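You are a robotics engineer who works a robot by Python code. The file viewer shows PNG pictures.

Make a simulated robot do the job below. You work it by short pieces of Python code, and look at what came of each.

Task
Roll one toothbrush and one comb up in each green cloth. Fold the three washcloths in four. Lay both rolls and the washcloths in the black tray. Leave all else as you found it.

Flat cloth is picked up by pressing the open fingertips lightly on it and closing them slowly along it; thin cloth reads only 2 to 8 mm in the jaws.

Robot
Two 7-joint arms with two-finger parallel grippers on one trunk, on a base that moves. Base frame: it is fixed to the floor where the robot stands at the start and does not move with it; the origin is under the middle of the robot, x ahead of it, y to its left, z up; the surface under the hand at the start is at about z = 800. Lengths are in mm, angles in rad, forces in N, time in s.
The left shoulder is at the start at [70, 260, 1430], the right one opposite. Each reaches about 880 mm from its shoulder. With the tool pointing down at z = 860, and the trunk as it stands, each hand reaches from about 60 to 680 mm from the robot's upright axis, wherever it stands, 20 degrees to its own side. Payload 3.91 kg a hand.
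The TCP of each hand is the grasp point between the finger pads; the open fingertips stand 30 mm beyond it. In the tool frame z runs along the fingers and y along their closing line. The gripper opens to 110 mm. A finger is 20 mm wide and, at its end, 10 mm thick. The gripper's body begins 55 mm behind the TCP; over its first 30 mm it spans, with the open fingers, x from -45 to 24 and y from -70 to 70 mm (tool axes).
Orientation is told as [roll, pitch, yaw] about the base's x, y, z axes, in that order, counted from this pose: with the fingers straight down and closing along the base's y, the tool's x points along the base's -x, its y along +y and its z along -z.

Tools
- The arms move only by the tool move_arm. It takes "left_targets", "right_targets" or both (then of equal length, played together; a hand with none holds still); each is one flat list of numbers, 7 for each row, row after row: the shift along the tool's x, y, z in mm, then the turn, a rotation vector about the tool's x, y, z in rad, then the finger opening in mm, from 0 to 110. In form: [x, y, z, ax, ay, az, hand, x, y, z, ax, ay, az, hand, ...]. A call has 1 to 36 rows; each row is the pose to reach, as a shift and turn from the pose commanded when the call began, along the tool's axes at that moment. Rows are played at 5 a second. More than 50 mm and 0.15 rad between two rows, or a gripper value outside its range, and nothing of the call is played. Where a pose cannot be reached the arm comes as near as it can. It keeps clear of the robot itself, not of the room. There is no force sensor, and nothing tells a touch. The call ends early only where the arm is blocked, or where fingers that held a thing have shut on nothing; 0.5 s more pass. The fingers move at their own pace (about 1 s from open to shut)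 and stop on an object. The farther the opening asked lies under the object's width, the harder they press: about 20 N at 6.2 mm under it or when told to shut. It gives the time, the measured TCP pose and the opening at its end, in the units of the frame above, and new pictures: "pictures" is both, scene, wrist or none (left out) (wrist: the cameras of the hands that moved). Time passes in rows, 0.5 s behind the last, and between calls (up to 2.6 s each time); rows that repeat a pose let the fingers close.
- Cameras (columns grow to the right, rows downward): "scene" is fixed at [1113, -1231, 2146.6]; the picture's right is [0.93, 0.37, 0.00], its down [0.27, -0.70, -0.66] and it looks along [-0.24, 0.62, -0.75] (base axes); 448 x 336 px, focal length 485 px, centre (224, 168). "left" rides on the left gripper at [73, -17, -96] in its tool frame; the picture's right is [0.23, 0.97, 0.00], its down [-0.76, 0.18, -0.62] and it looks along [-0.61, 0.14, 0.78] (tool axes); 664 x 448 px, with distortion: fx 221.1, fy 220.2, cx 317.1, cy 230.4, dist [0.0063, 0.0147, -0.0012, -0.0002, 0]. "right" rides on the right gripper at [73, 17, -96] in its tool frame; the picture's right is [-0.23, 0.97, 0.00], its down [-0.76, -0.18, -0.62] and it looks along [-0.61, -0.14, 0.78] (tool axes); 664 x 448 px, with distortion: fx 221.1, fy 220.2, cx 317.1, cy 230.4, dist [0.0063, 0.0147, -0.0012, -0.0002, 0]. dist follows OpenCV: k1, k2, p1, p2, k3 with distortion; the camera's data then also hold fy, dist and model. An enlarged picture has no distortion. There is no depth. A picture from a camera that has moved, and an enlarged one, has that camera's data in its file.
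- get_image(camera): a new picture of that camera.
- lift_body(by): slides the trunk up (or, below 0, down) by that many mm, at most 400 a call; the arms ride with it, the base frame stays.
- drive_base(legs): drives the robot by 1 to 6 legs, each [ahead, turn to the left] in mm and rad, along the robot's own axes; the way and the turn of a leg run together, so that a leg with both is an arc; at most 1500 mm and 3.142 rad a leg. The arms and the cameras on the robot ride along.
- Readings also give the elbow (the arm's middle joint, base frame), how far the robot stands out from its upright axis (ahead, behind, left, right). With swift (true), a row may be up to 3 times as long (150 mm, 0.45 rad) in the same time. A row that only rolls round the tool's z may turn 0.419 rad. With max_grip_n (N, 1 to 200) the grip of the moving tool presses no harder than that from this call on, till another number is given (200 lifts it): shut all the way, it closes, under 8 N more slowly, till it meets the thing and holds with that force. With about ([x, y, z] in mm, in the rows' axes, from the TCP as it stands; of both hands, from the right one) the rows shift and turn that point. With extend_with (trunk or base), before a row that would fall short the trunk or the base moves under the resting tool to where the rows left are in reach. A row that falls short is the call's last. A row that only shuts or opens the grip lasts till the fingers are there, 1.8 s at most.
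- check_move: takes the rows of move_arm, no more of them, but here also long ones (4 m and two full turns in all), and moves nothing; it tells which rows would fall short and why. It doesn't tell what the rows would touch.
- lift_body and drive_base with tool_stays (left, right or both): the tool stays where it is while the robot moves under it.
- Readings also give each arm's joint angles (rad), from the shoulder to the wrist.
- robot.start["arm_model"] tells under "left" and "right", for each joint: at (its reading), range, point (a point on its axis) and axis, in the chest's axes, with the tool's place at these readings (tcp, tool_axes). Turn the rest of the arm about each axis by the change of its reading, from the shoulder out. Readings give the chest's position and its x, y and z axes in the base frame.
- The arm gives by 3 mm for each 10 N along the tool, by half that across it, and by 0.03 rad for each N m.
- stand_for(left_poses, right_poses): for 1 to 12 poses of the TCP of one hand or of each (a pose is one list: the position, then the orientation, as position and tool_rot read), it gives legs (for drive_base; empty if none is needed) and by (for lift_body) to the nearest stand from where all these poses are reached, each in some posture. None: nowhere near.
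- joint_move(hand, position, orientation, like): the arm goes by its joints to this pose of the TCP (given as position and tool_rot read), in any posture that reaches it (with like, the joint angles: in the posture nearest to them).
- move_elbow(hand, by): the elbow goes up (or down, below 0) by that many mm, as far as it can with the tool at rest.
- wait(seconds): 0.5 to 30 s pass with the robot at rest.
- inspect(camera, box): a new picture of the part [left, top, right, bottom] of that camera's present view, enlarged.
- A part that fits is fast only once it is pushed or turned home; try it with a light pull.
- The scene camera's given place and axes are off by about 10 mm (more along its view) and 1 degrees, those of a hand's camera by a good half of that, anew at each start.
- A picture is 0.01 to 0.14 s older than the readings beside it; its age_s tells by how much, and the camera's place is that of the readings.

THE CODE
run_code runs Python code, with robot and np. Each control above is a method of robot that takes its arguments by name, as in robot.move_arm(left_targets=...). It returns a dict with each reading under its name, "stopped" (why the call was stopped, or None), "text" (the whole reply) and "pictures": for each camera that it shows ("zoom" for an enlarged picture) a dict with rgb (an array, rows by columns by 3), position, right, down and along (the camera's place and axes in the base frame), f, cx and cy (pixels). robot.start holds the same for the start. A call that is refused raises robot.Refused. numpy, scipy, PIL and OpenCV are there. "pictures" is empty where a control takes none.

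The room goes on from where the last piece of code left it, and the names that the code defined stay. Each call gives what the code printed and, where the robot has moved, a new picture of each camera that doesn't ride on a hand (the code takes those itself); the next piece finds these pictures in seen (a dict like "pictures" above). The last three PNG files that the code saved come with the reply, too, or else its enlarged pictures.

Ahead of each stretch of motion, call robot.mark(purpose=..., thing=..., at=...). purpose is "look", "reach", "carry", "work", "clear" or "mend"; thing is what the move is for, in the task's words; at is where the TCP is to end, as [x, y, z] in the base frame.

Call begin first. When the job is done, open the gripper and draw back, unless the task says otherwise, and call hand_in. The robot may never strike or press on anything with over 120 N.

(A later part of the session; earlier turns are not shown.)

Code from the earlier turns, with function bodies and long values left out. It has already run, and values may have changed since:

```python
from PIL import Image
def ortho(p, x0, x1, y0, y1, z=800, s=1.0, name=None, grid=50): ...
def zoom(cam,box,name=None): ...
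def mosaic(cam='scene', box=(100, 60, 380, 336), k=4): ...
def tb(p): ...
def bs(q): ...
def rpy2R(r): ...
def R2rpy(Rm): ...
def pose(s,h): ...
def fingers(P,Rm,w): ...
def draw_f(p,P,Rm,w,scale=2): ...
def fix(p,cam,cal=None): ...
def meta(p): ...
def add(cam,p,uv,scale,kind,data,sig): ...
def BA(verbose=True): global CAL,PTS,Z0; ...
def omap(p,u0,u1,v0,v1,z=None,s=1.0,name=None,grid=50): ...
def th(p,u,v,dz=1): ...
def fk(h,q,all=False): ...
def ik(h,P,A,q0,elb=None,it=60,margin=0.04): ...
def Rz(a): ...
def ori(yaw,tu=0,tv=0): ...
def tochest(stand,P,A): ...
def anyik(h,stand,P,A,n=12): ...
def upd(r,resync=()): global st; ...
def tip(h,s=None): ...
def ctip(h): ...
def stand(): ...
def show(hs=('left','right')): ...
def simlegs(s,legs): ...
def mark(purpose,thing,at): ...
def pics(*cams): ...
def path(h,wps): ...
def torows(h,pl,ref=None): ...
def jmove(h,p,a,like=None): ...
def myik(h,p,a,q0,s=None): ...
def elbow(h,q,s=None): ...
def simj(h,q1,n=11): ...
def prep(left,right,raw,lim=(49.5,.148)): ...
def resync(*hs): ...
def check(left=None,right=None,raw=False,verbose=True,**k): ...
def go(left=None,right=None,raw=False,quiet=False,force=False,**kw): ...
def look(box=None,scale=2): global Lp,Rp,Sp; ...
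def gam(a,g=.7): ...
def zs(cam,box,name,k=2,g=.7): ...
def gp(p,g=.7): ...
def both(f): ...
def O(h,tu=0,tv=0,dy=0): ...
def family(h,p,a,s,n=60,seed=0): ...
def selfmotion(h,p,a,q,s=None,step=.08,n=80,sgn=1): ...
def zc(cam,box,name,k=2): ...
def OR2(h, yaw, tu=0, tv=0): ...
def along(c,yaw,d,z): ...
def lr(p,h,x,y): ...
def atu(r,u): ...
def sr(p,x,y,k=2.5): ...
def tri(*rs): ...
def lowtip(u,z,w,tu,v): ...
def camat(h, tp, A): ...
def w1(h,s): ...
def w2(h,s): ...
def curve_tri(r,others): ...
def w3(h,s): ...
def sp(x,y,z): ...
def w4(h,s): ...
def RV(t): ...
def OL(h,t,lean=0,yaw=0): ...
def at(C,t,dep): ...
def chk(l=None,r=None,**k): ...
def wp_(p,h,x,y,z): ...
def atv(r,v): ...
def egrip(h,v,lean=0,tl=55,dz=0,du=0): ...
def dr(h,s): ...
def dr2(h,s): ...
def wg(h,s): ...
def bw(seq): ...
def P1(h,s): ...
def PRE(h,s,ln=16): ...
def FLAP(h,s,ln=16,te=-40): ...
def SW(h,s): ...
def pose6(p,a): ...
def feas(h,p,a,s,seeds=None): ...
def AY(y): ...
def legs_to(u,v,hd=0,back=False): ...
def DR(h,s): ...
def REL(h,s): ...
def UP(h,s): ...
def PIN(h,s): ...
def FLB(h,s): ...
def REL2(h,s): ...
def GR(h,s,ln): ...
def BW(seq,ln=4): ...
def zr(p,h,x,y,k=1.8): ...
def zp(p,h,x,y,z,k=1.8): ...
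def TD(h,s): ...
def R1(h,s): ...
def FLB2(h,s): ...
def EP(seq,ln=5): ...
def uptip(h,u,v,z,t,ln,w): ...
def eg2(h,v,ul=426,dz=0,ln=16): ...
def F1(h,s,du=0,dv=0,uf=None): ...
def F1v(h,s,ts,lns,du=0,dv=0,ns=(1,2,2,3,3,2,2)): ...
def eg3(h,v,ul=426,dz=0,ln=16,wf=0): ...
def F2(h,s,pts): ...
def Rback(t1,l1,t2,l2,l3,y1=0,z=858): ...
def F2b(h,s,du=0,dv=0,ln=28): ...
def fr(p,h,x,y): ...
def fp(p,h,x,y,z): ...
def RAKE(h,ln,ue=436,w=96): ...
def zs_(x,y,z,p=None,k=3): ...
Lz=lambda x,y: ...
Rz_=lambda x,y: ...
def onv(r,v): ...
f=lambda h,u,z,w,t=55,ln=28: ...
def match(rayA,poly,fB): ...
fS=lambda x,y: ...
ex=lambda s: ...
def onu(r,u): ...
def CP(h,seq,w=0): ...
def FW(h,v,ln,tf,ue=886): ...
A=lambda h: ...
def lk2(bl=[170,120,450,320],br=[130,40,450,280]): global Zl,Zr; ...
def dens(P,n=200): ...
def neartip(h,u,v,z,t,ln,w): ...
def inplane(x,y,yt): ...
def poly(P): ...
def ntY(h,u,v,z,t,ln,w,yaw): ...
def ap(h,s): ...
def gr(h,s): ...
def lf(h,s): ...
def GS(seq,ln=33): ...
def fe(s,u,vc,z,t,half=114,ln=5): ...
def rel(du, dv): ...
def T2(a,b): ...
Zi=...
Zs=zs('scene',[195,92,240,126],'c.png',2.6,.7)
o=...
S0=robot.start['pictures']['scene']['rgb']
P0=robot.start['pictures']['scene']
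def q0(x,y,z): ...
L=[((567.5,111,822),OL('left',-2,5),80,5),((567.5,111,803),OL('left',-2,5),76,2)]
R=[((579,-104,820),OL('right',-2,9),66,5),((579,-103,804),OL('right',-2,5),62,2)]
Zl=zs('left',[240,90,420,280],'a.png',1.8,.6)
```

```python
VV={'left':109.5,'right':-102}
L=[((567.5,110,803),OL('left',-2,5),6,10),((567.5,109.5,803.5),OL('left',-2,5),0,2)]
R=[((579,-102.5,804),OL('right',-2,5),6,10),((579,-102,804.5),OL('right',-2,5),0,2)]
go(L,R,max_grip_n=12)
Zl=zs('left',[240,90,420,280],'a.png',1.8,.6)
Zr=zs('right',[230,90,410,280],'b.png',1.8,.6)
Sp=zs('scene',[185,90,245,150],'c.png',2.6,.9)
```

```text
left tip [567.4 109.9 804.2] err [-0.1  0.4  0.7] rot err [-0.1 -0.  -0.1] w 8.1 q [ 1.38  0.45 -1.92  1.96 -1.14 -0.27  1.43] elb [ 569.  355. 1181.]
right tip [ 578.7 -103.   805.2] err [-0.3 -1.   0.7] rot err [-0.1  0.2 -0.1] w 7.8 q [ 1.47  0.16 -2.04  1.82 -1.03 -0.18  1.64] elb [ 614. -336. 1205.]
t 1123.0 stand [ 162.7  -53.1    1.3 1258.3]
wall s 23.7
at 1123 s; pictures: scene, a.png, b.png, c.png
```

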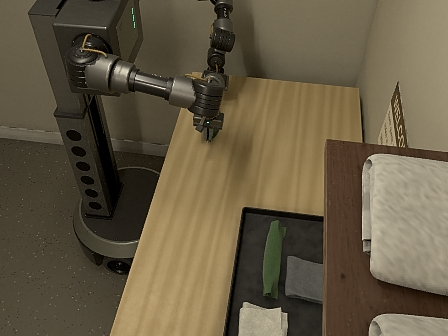

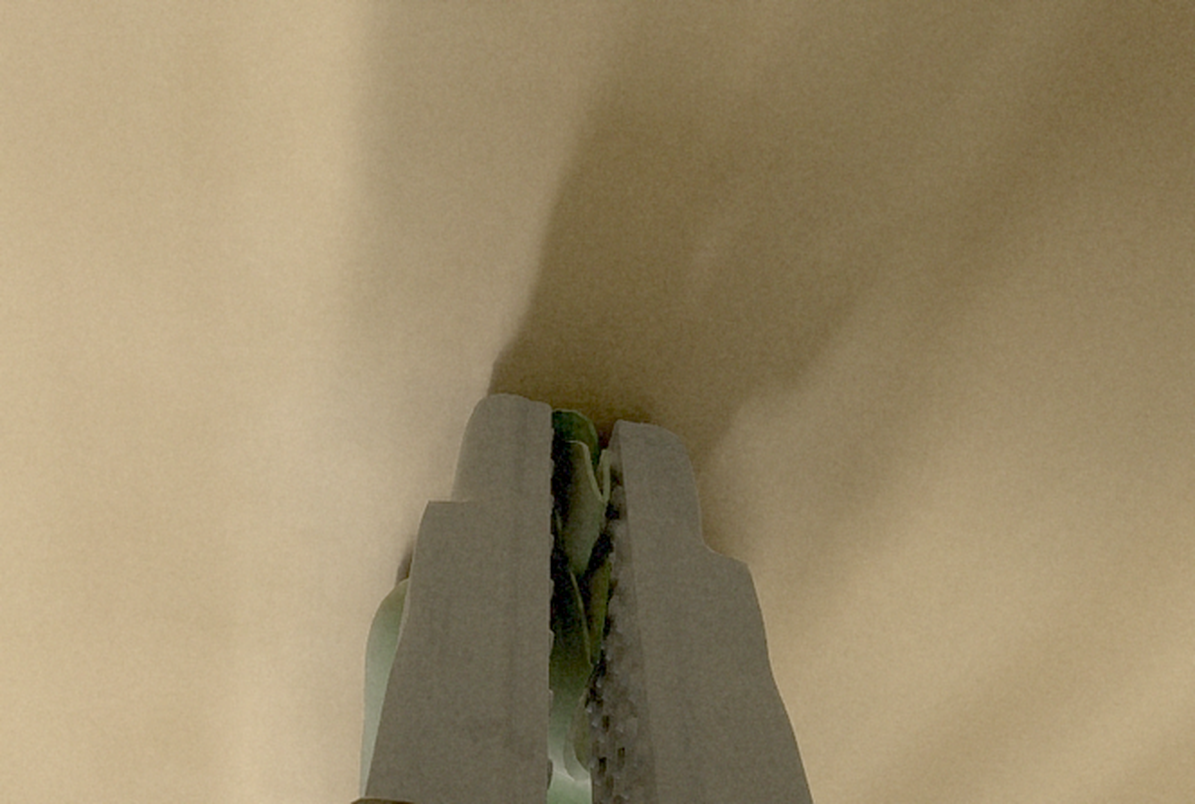

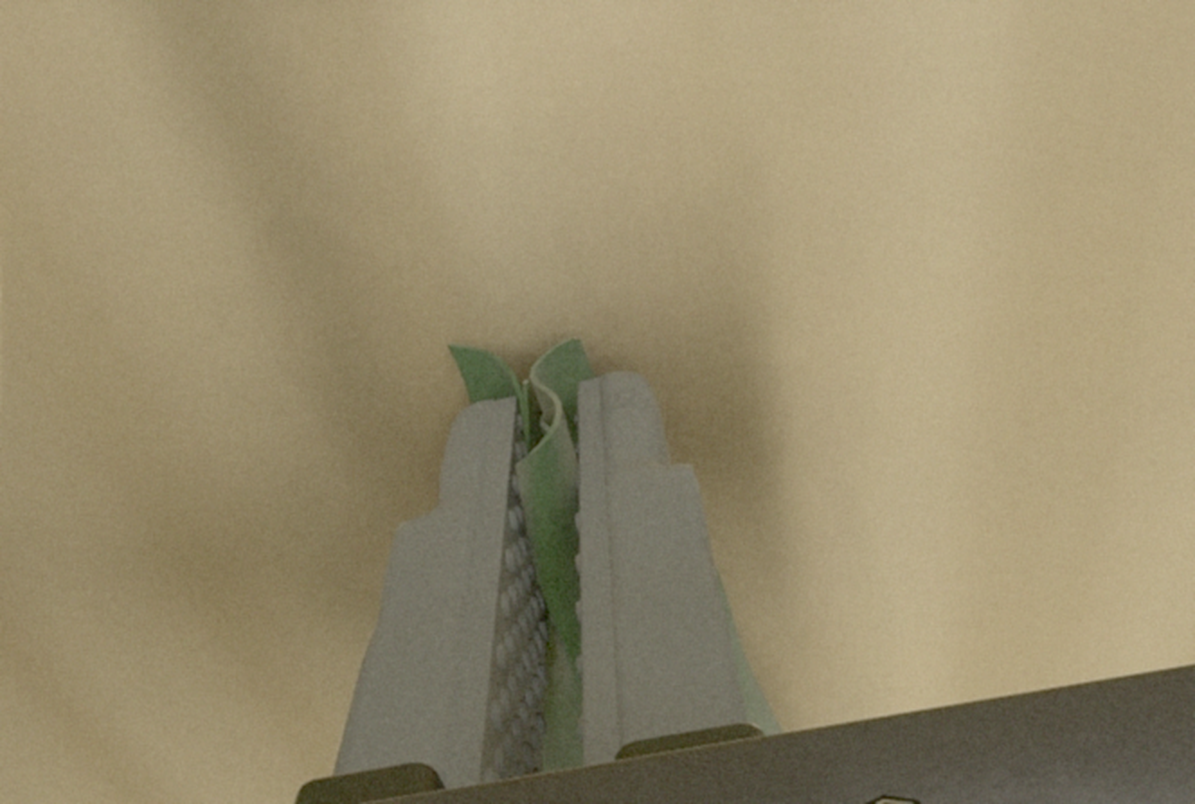

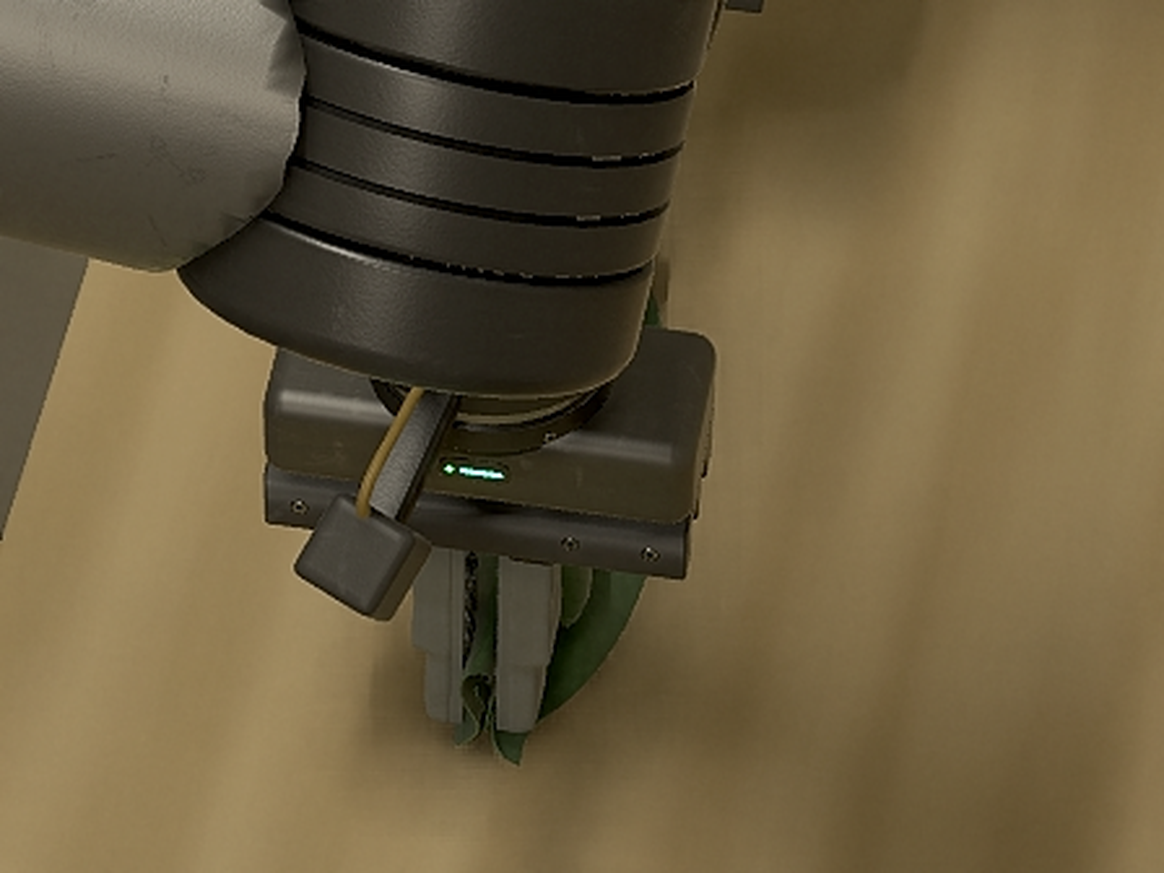

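```python
mark('carry','green roll 1',(806,-615,840))
UU={'left':-4,'right':4}; VV={'left':110.5,'right':-103}; ZO={'left':0,'right':0}
go(*EP([(573,0,845,0,0,5)]))
Zl=zs('left',[200,60,460,280],'a.png',1.8,.6)
Zr=zs('right',[190,60,450,280],'b.png',1.8,.6)
Sp=zs('scene',[180,80,250,155],'c.png',2.6,.8)
```

```text
left tip [569.2 110.5 844.7] err [ 0.2  0.  -0.3] rot err [-0.1  0.2 -0.1] w 7.0 q [ 1.46  0.47 -1.89  2.06 -1.2  -0.25  1.52] elb [ 571.  360. 1209.]
right tip [ 577.4 -103.7  844.9] err [ 0.4 -0.7 -0.1] rot err [ 0.1  0.1 -0.1] w 7.0 q [ 1.54  0.18 -2.    1.94 -1.09 -0.19  1.74] elb [ 617. -341. 1234.]
t 1125.1 stand [ 163.4  -53.     1.3 1258.3]
wall s 7.2
at 1125 s; pictures: scene, a.png, b.png, c.png
```

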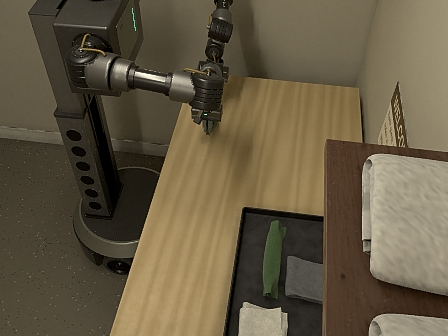

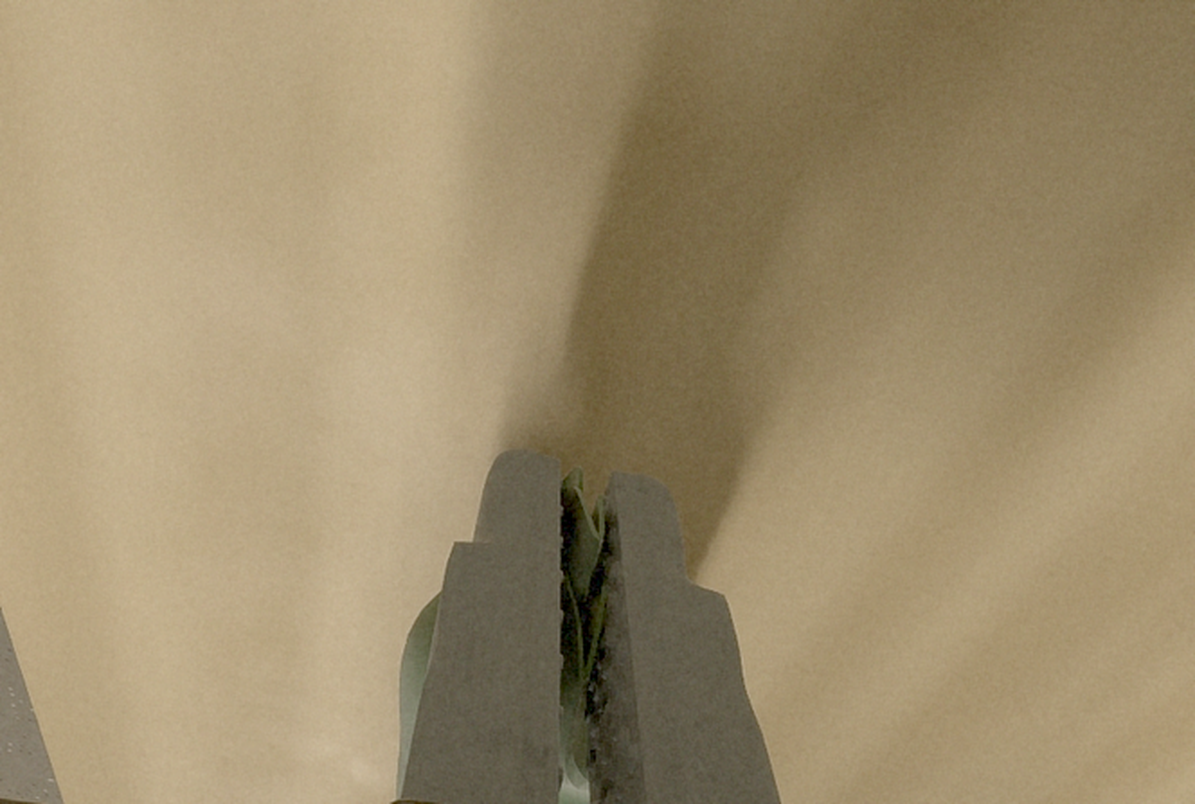

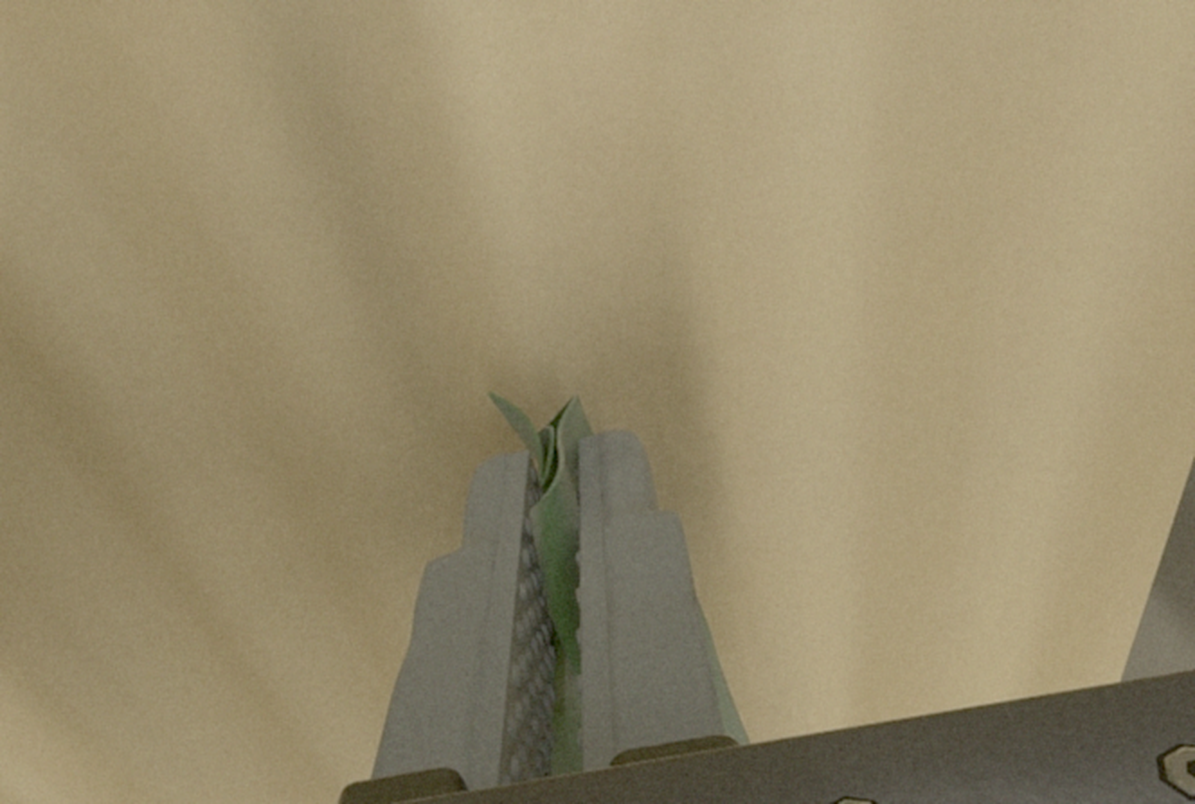

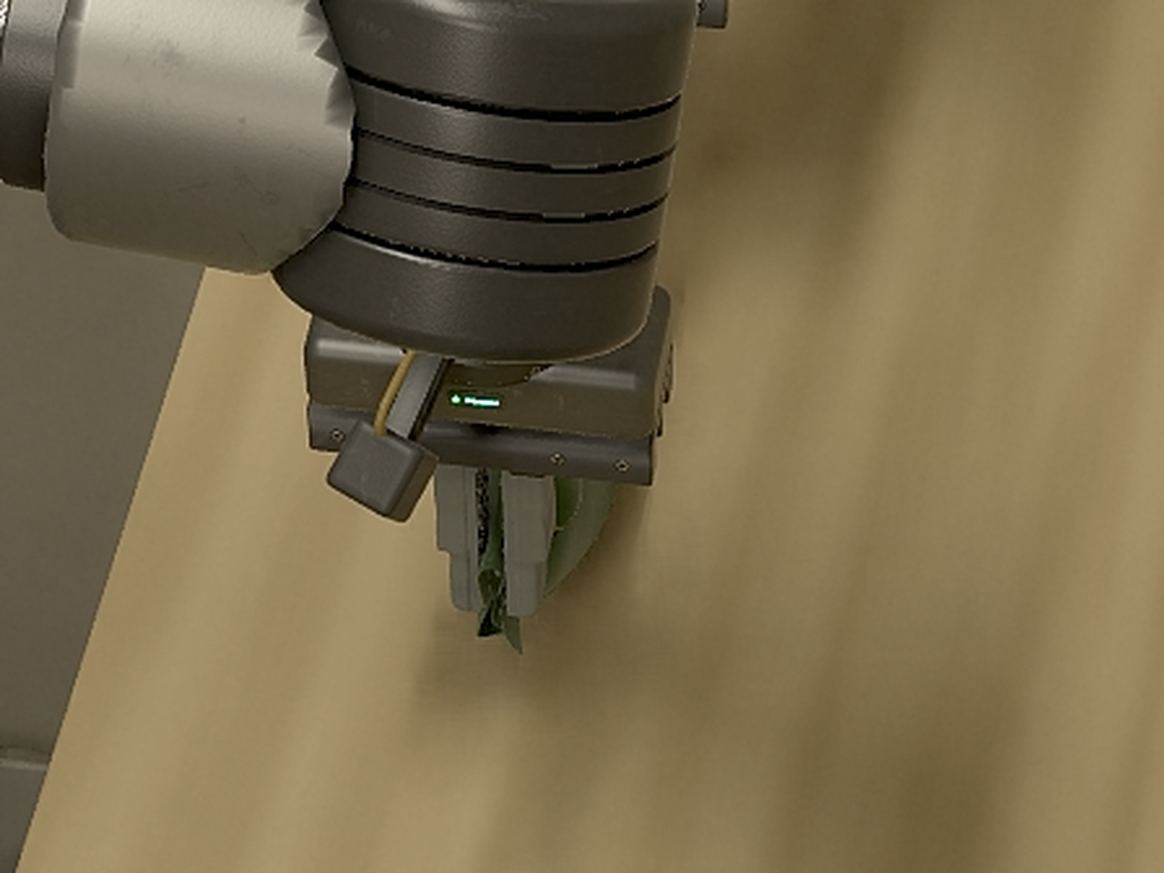

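```python
UU={'left':-1,'right':1}; VV={'left':111,'right':-104}
go(*EP([(573,0,925,6,0,6)]))
Zl=zs('left',[200,60,460,280],'a.png',1.8,.6)
Zr=zs('right',[190,60,450,280],'b.png',1.8,.6)
Sp=zs('scene',[180,80,250,155],'c.png',2.6,.8)
```

```text
left tip [571.4 111.3 925. ] err [-0.6  0.3 -0. ] rot err [ 0.   0.2 -0.1] w 4.4 q [ 1.67  0.46 -1.89  2.26 -1.23 -0.22  1.74] elb [ 575.  358. 1285.]
right tip [ 573.7 -103.9  924.8] err [-0.3  0.1 -0.2] rot err [-0.  -0.2 -0.2] w 7.0 q [ 1.7   0.16 -1.91  2.14 -1.19 -0.19  1.96] elb [ 616. -336. 1299.]
t 1127.4 stand [ 163.4  -53.3    1.3 1260.2]
wall s 13.4
at 1127 s; pictures: scene, a.png, b.png, c.png
```

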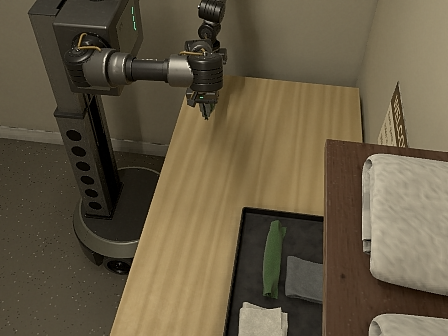

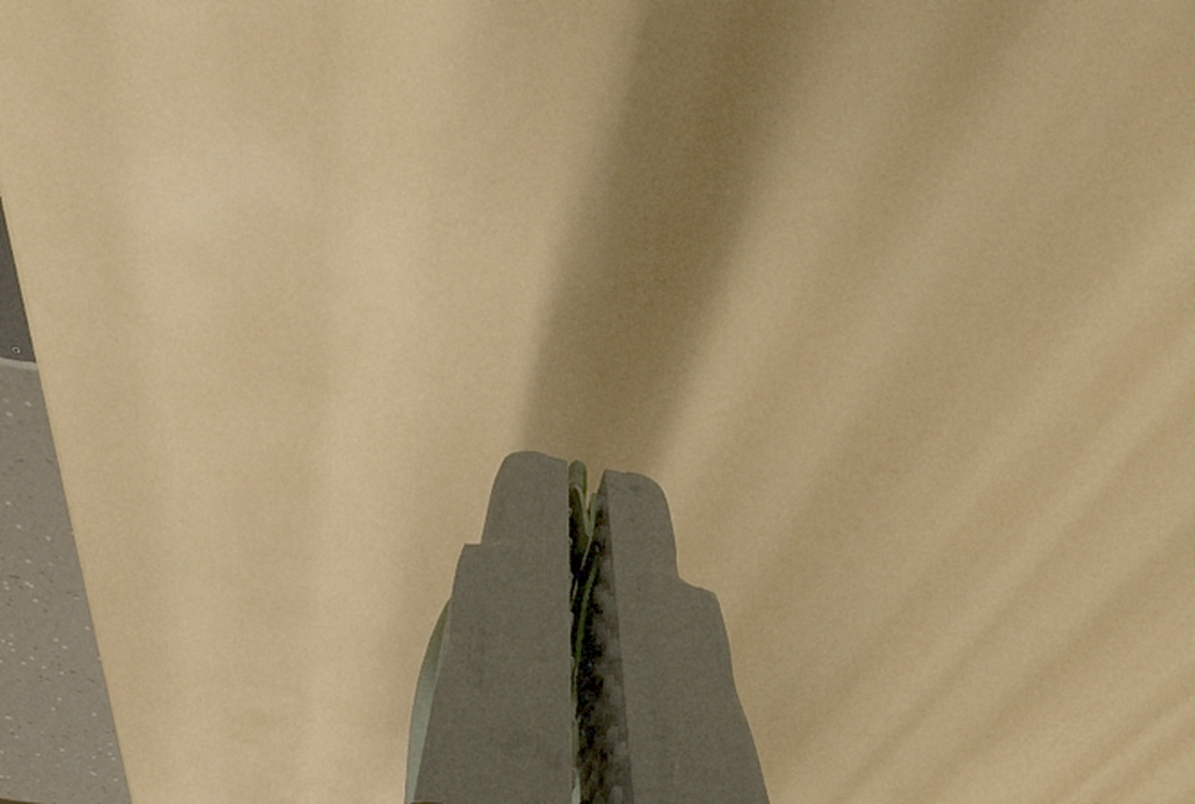

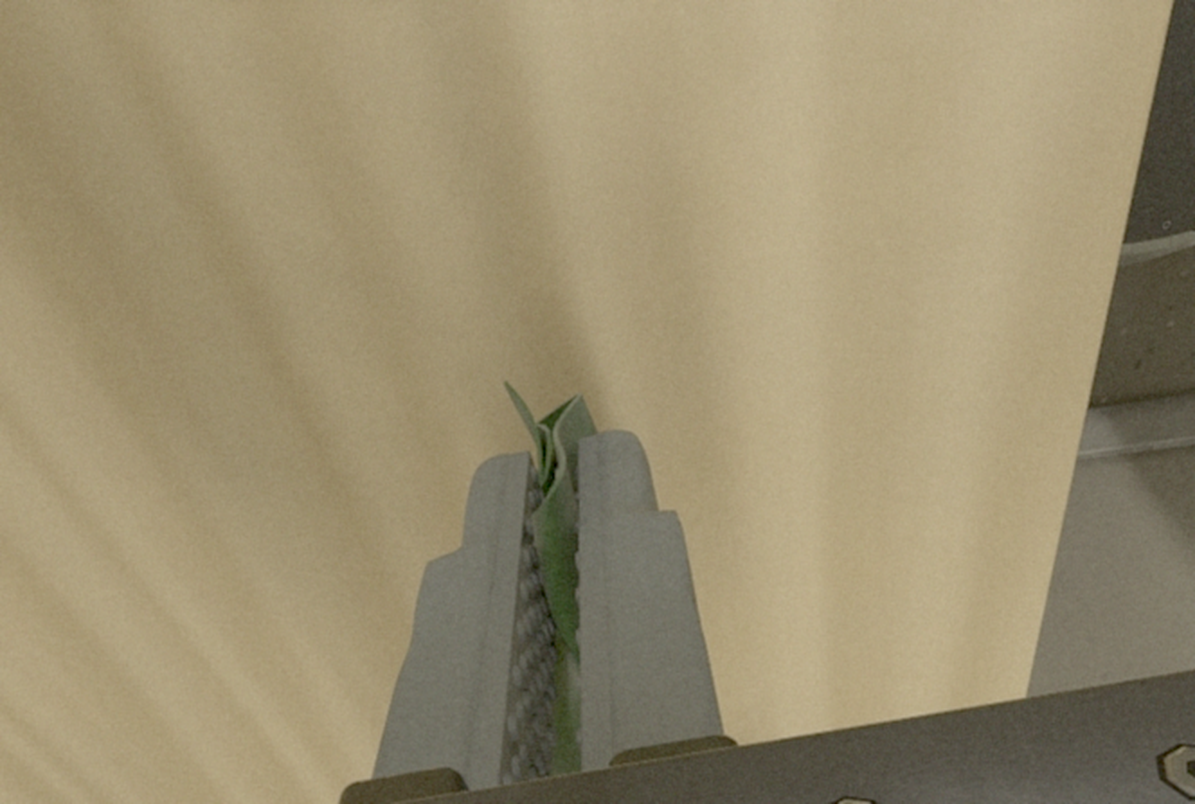

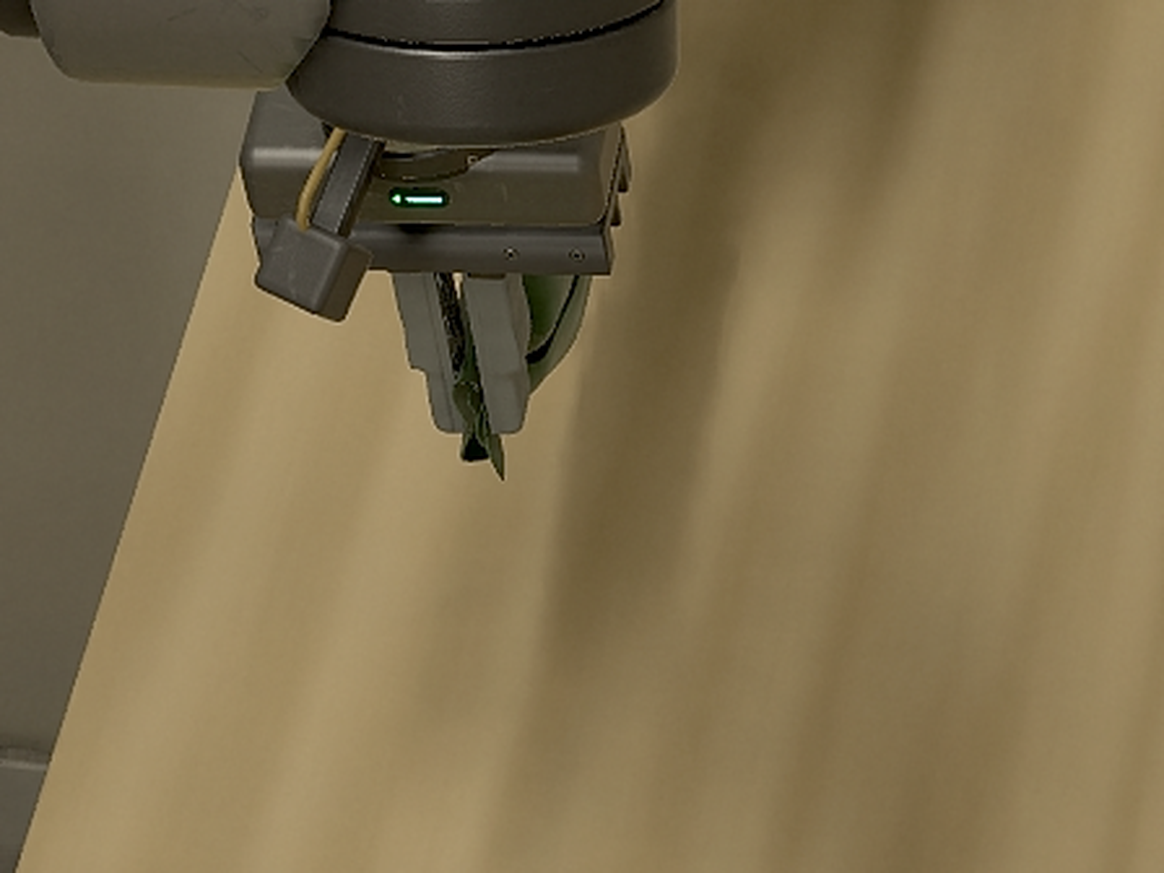

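```python
r=robot.drive_base(legs=[[0.,float(np.radians(-38))]]); upd(r,('left','right')); print(r['stopped']); show()
c=(tip('left')+tip('right'))/2 if not isinstance(tip('left'),tuple) else (tip('left')[0]+tip('right')[0])/2
print(c)
Zl=zs('left',[200,60,460,280],'a.png',1.8,.6)
Zr=zs('right',[190,60,450,280],'b.png',1.8,.6)
Sp=zs('scene',[135,110,225,200],'c.png',2.6,.8)
```

```text
None
left tip [ 586.  -175.2  924.9] err [0. 0. 0.] rot err [0. 0. 0.] w 4.4 q [ 1.67  0.46 -1.89  2.26 -1.23 -0.22  1.74] elb [ 741.   18. 1285.]
right tip [ 455.1 -346.2  925.7] err [0. 0. 0.] rot err [0. 0. 0.] w 6.0 q [ 1.7   0.16 -1.91  2.14 -1.19 -0.19  1.96] elb [ 346. -555. 1300.]
t 1143.0 stand [ 163.3  -53.2  -36.7 1260.2]
[ 520.55 -260.68  925.27]
at 1143 s; pictures: scene, a.png, b.png, c.png
```

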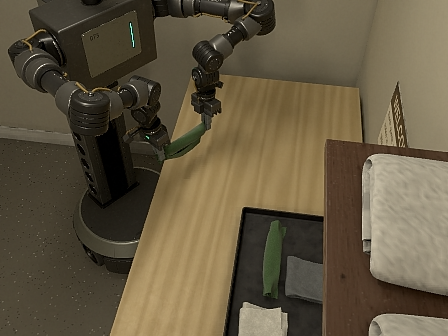

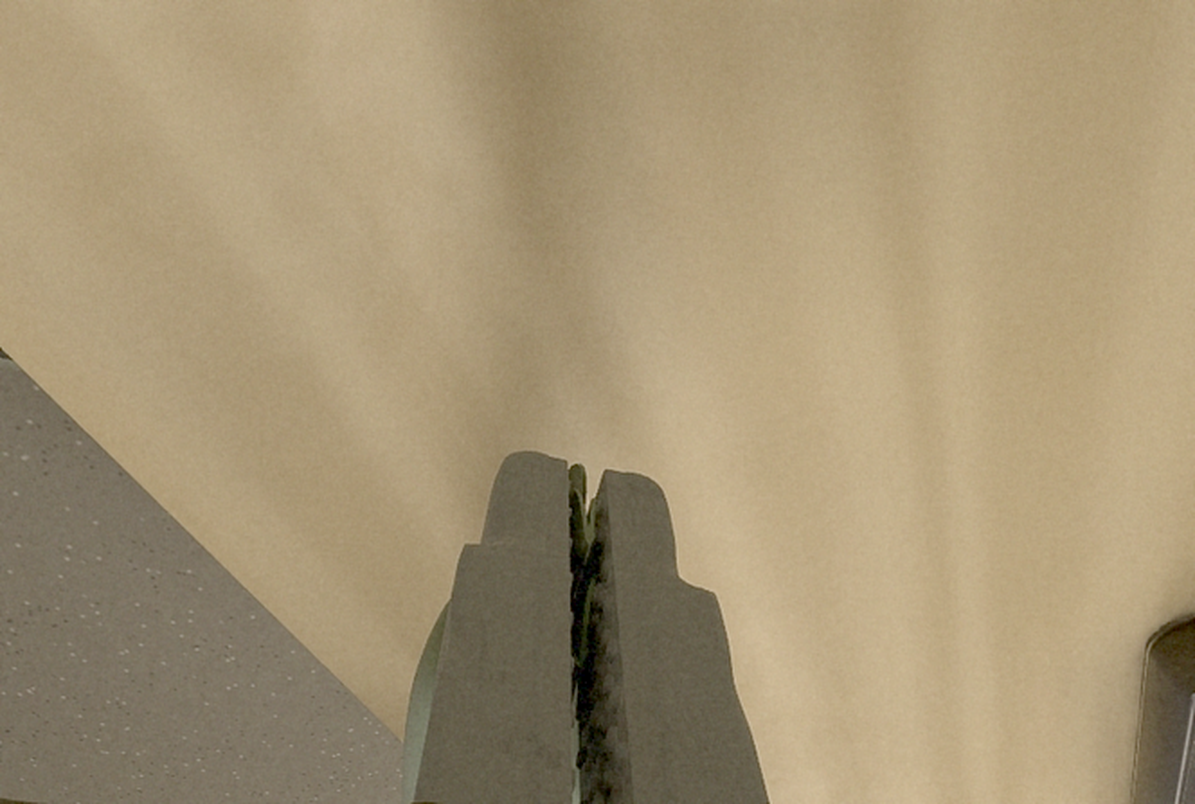

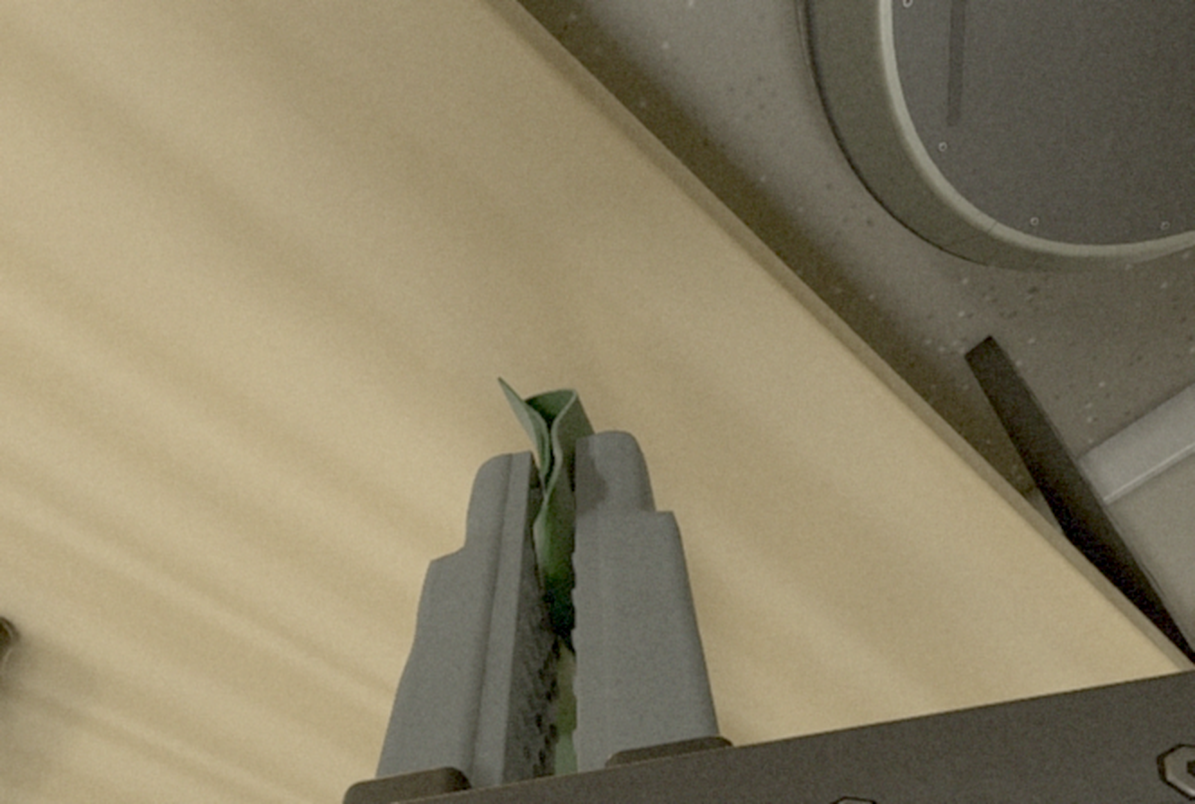

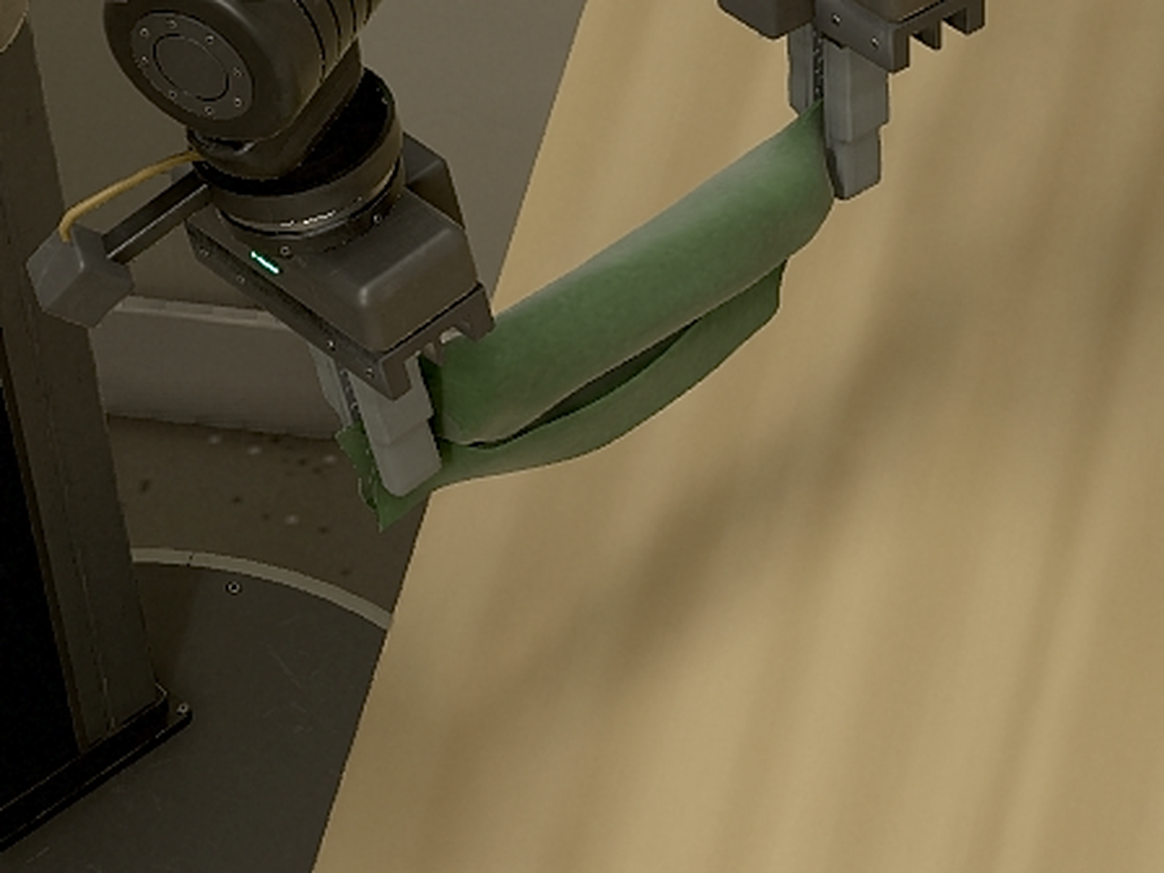

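```python
legs=legs_to(222,-676); print(legs)
r=robot.drive_base(legs=legs); upd(r,('left','right')); print(r['stopped']); show()
Zl=zs('left',[200,60,460,280],'a.png',1.8,.6)
Zr=zs('right',[190,60,450,280],'b.png',1.8,.6)
Sp=zs('scene',[165,185,305,315],'c.png',2.6,.8)
```

```text
[[0.0, -0.8356697130550266], [625.5580355089362, 0.0], [0.0, 1.4768200342245954]]
None
left tip [ 633.7 -497.7  924.7] err [0. 0. 0.] rot err [0. 0. 0.] w 4.4 q [ 1.67  0.46 -1.89  2.26 -1.23 -0.22  1.73] elb [ 629. -250. 1285.]
right tip [ 643.  -713.4  925.5] err [0. 0. 0.] rot err [0. 0. 0.] w 4.7 q [ 1.7   0.16 -1.91  2.14 -1.19 -0.19  1.96] elb [ 692. -944. 1300.]
t 1205.4 stand [ 231.1 -675.6    3.1 1260.2]
at 1205 s; pictures: scene, a.png, b.png, c.png
```

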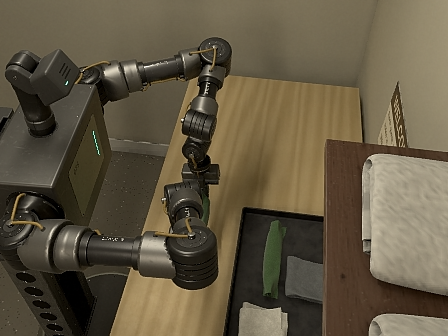

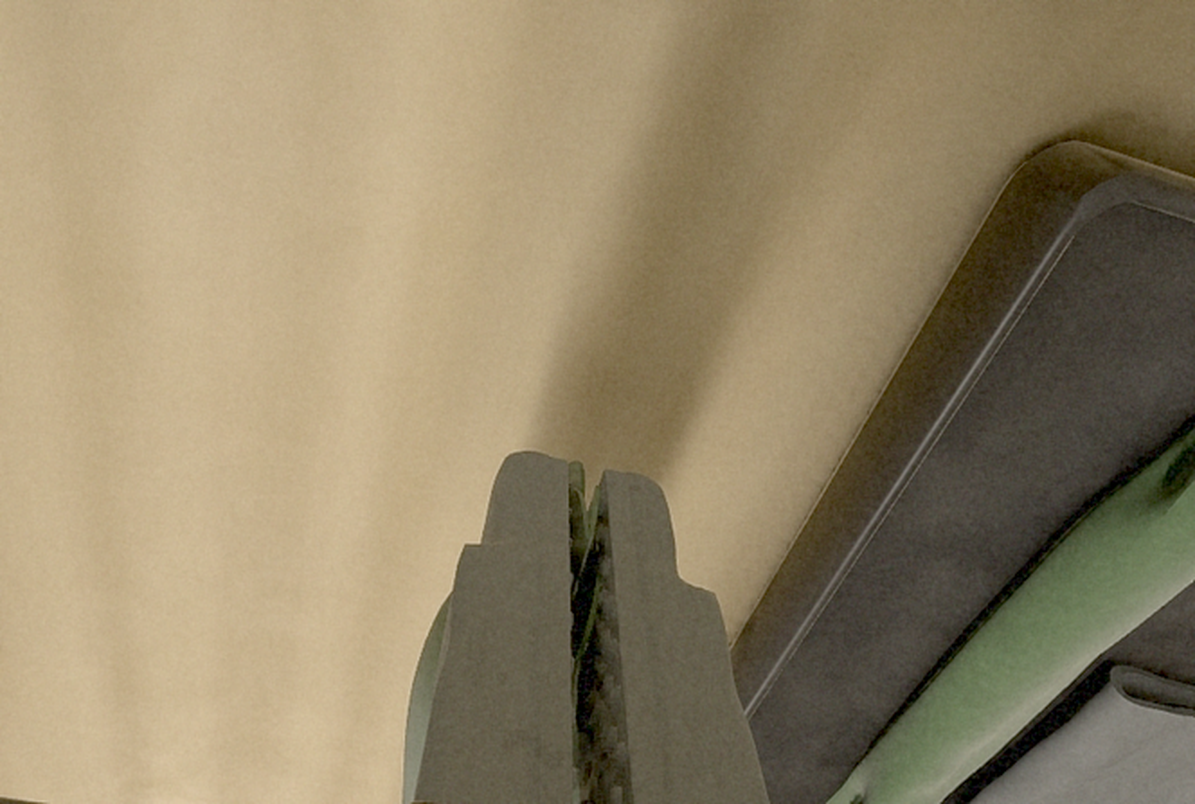

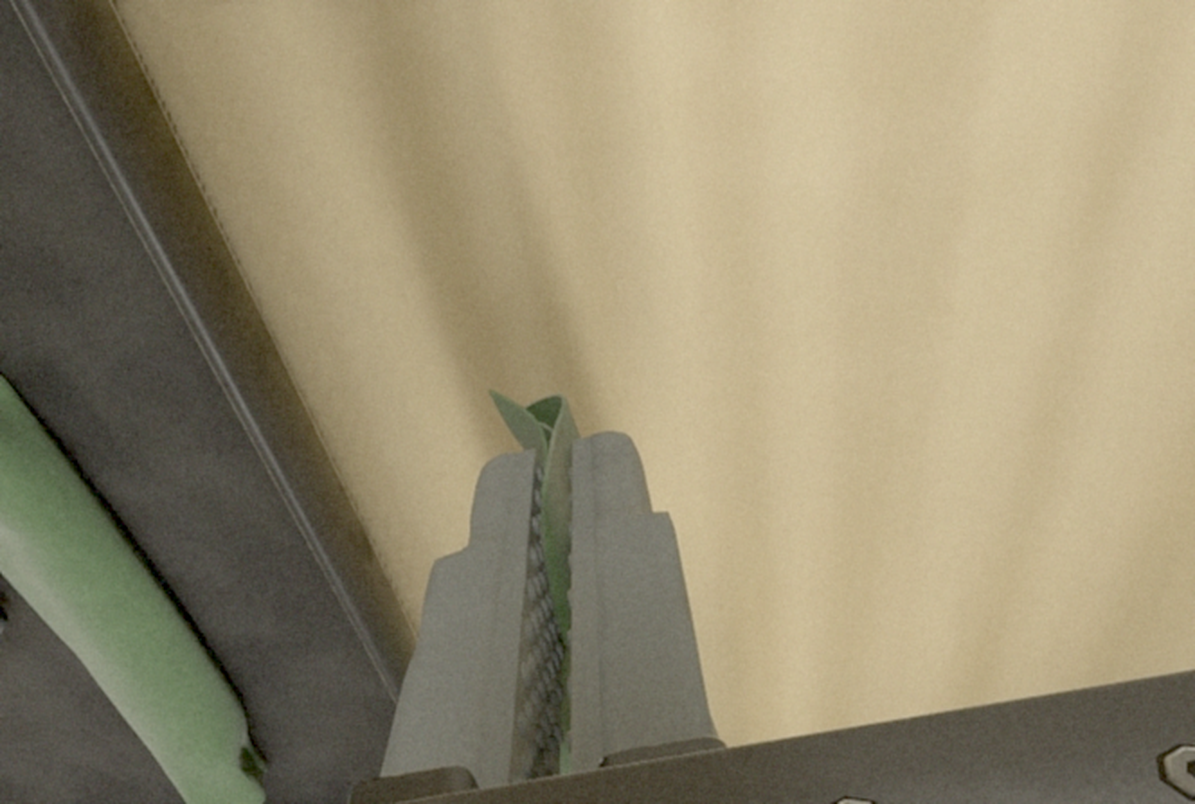

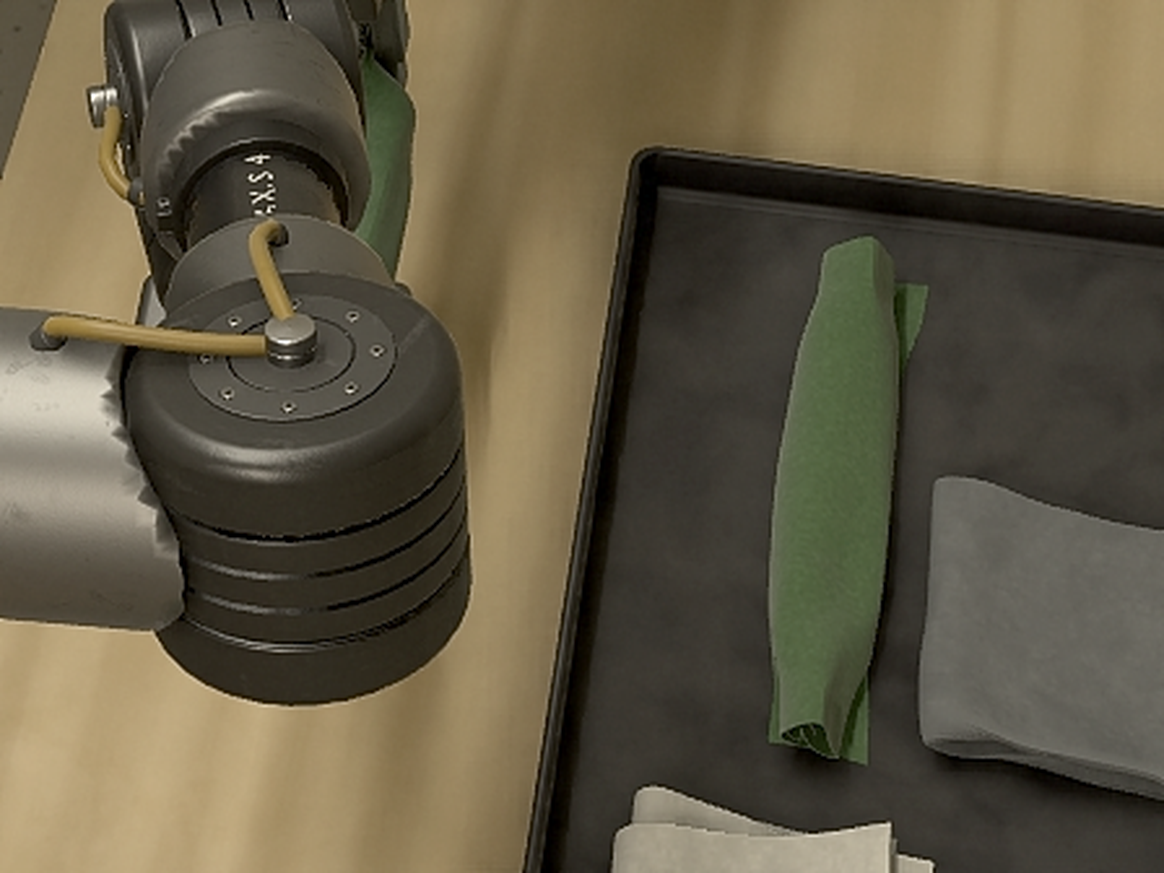

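```python
UU={'left':0,'right':1}; VV={'left':-511,'right':-725}; ZO={'left':0,'right':0}
L,R=EP([(800,0,918,14,0,7),(816,0,862,18,0,3)],6)
print(chk(L,R))
print(chk(*EP([(800,0,918,14,0,7),(816,0,862,18,0,3),(800,0,826,14,0,3),(806,0,810,-2,0,3)],6)))
go(L,R)
Zl=zs('left',[200,60,460,280],'a.png',1.8,.6)
Zr=zs('right',[190,60,450,280],'b.png',1.8,.6)
Sp=zs('scene',[215,195,305,315],'c.png',2.6,.8)
```

```text
(True, '10 rows: every row is in reach')
(True, '16 rows: every row is in reach')
left tip [ 816.7 -511.3  861.9] err [ 0.7 -0.3 -0.1] rot err [ 0.2 -0.  -0. ] w 4.4 q [ 1.52  0.38 -1.92  1.62 -0.98 -0.32  1.12] elb [ 641. -281. 1231.]
right tip [ 818.  -726.6  861.5] err [ 1.  -1.6 -0.5] rot err [-0.  -0.  -0.1] w 4.7 q [ 1.57  0.21 -2.02  1.6  -0.97 -0.31  1.4 ] elb [ 693. -964. 1248.]
t 1208.7 stand [ 231.4 -676.5    3.1 1261.1]
wall s 14.1
at 1209 s; pictures: scene, a.png, b.png, c.png
```

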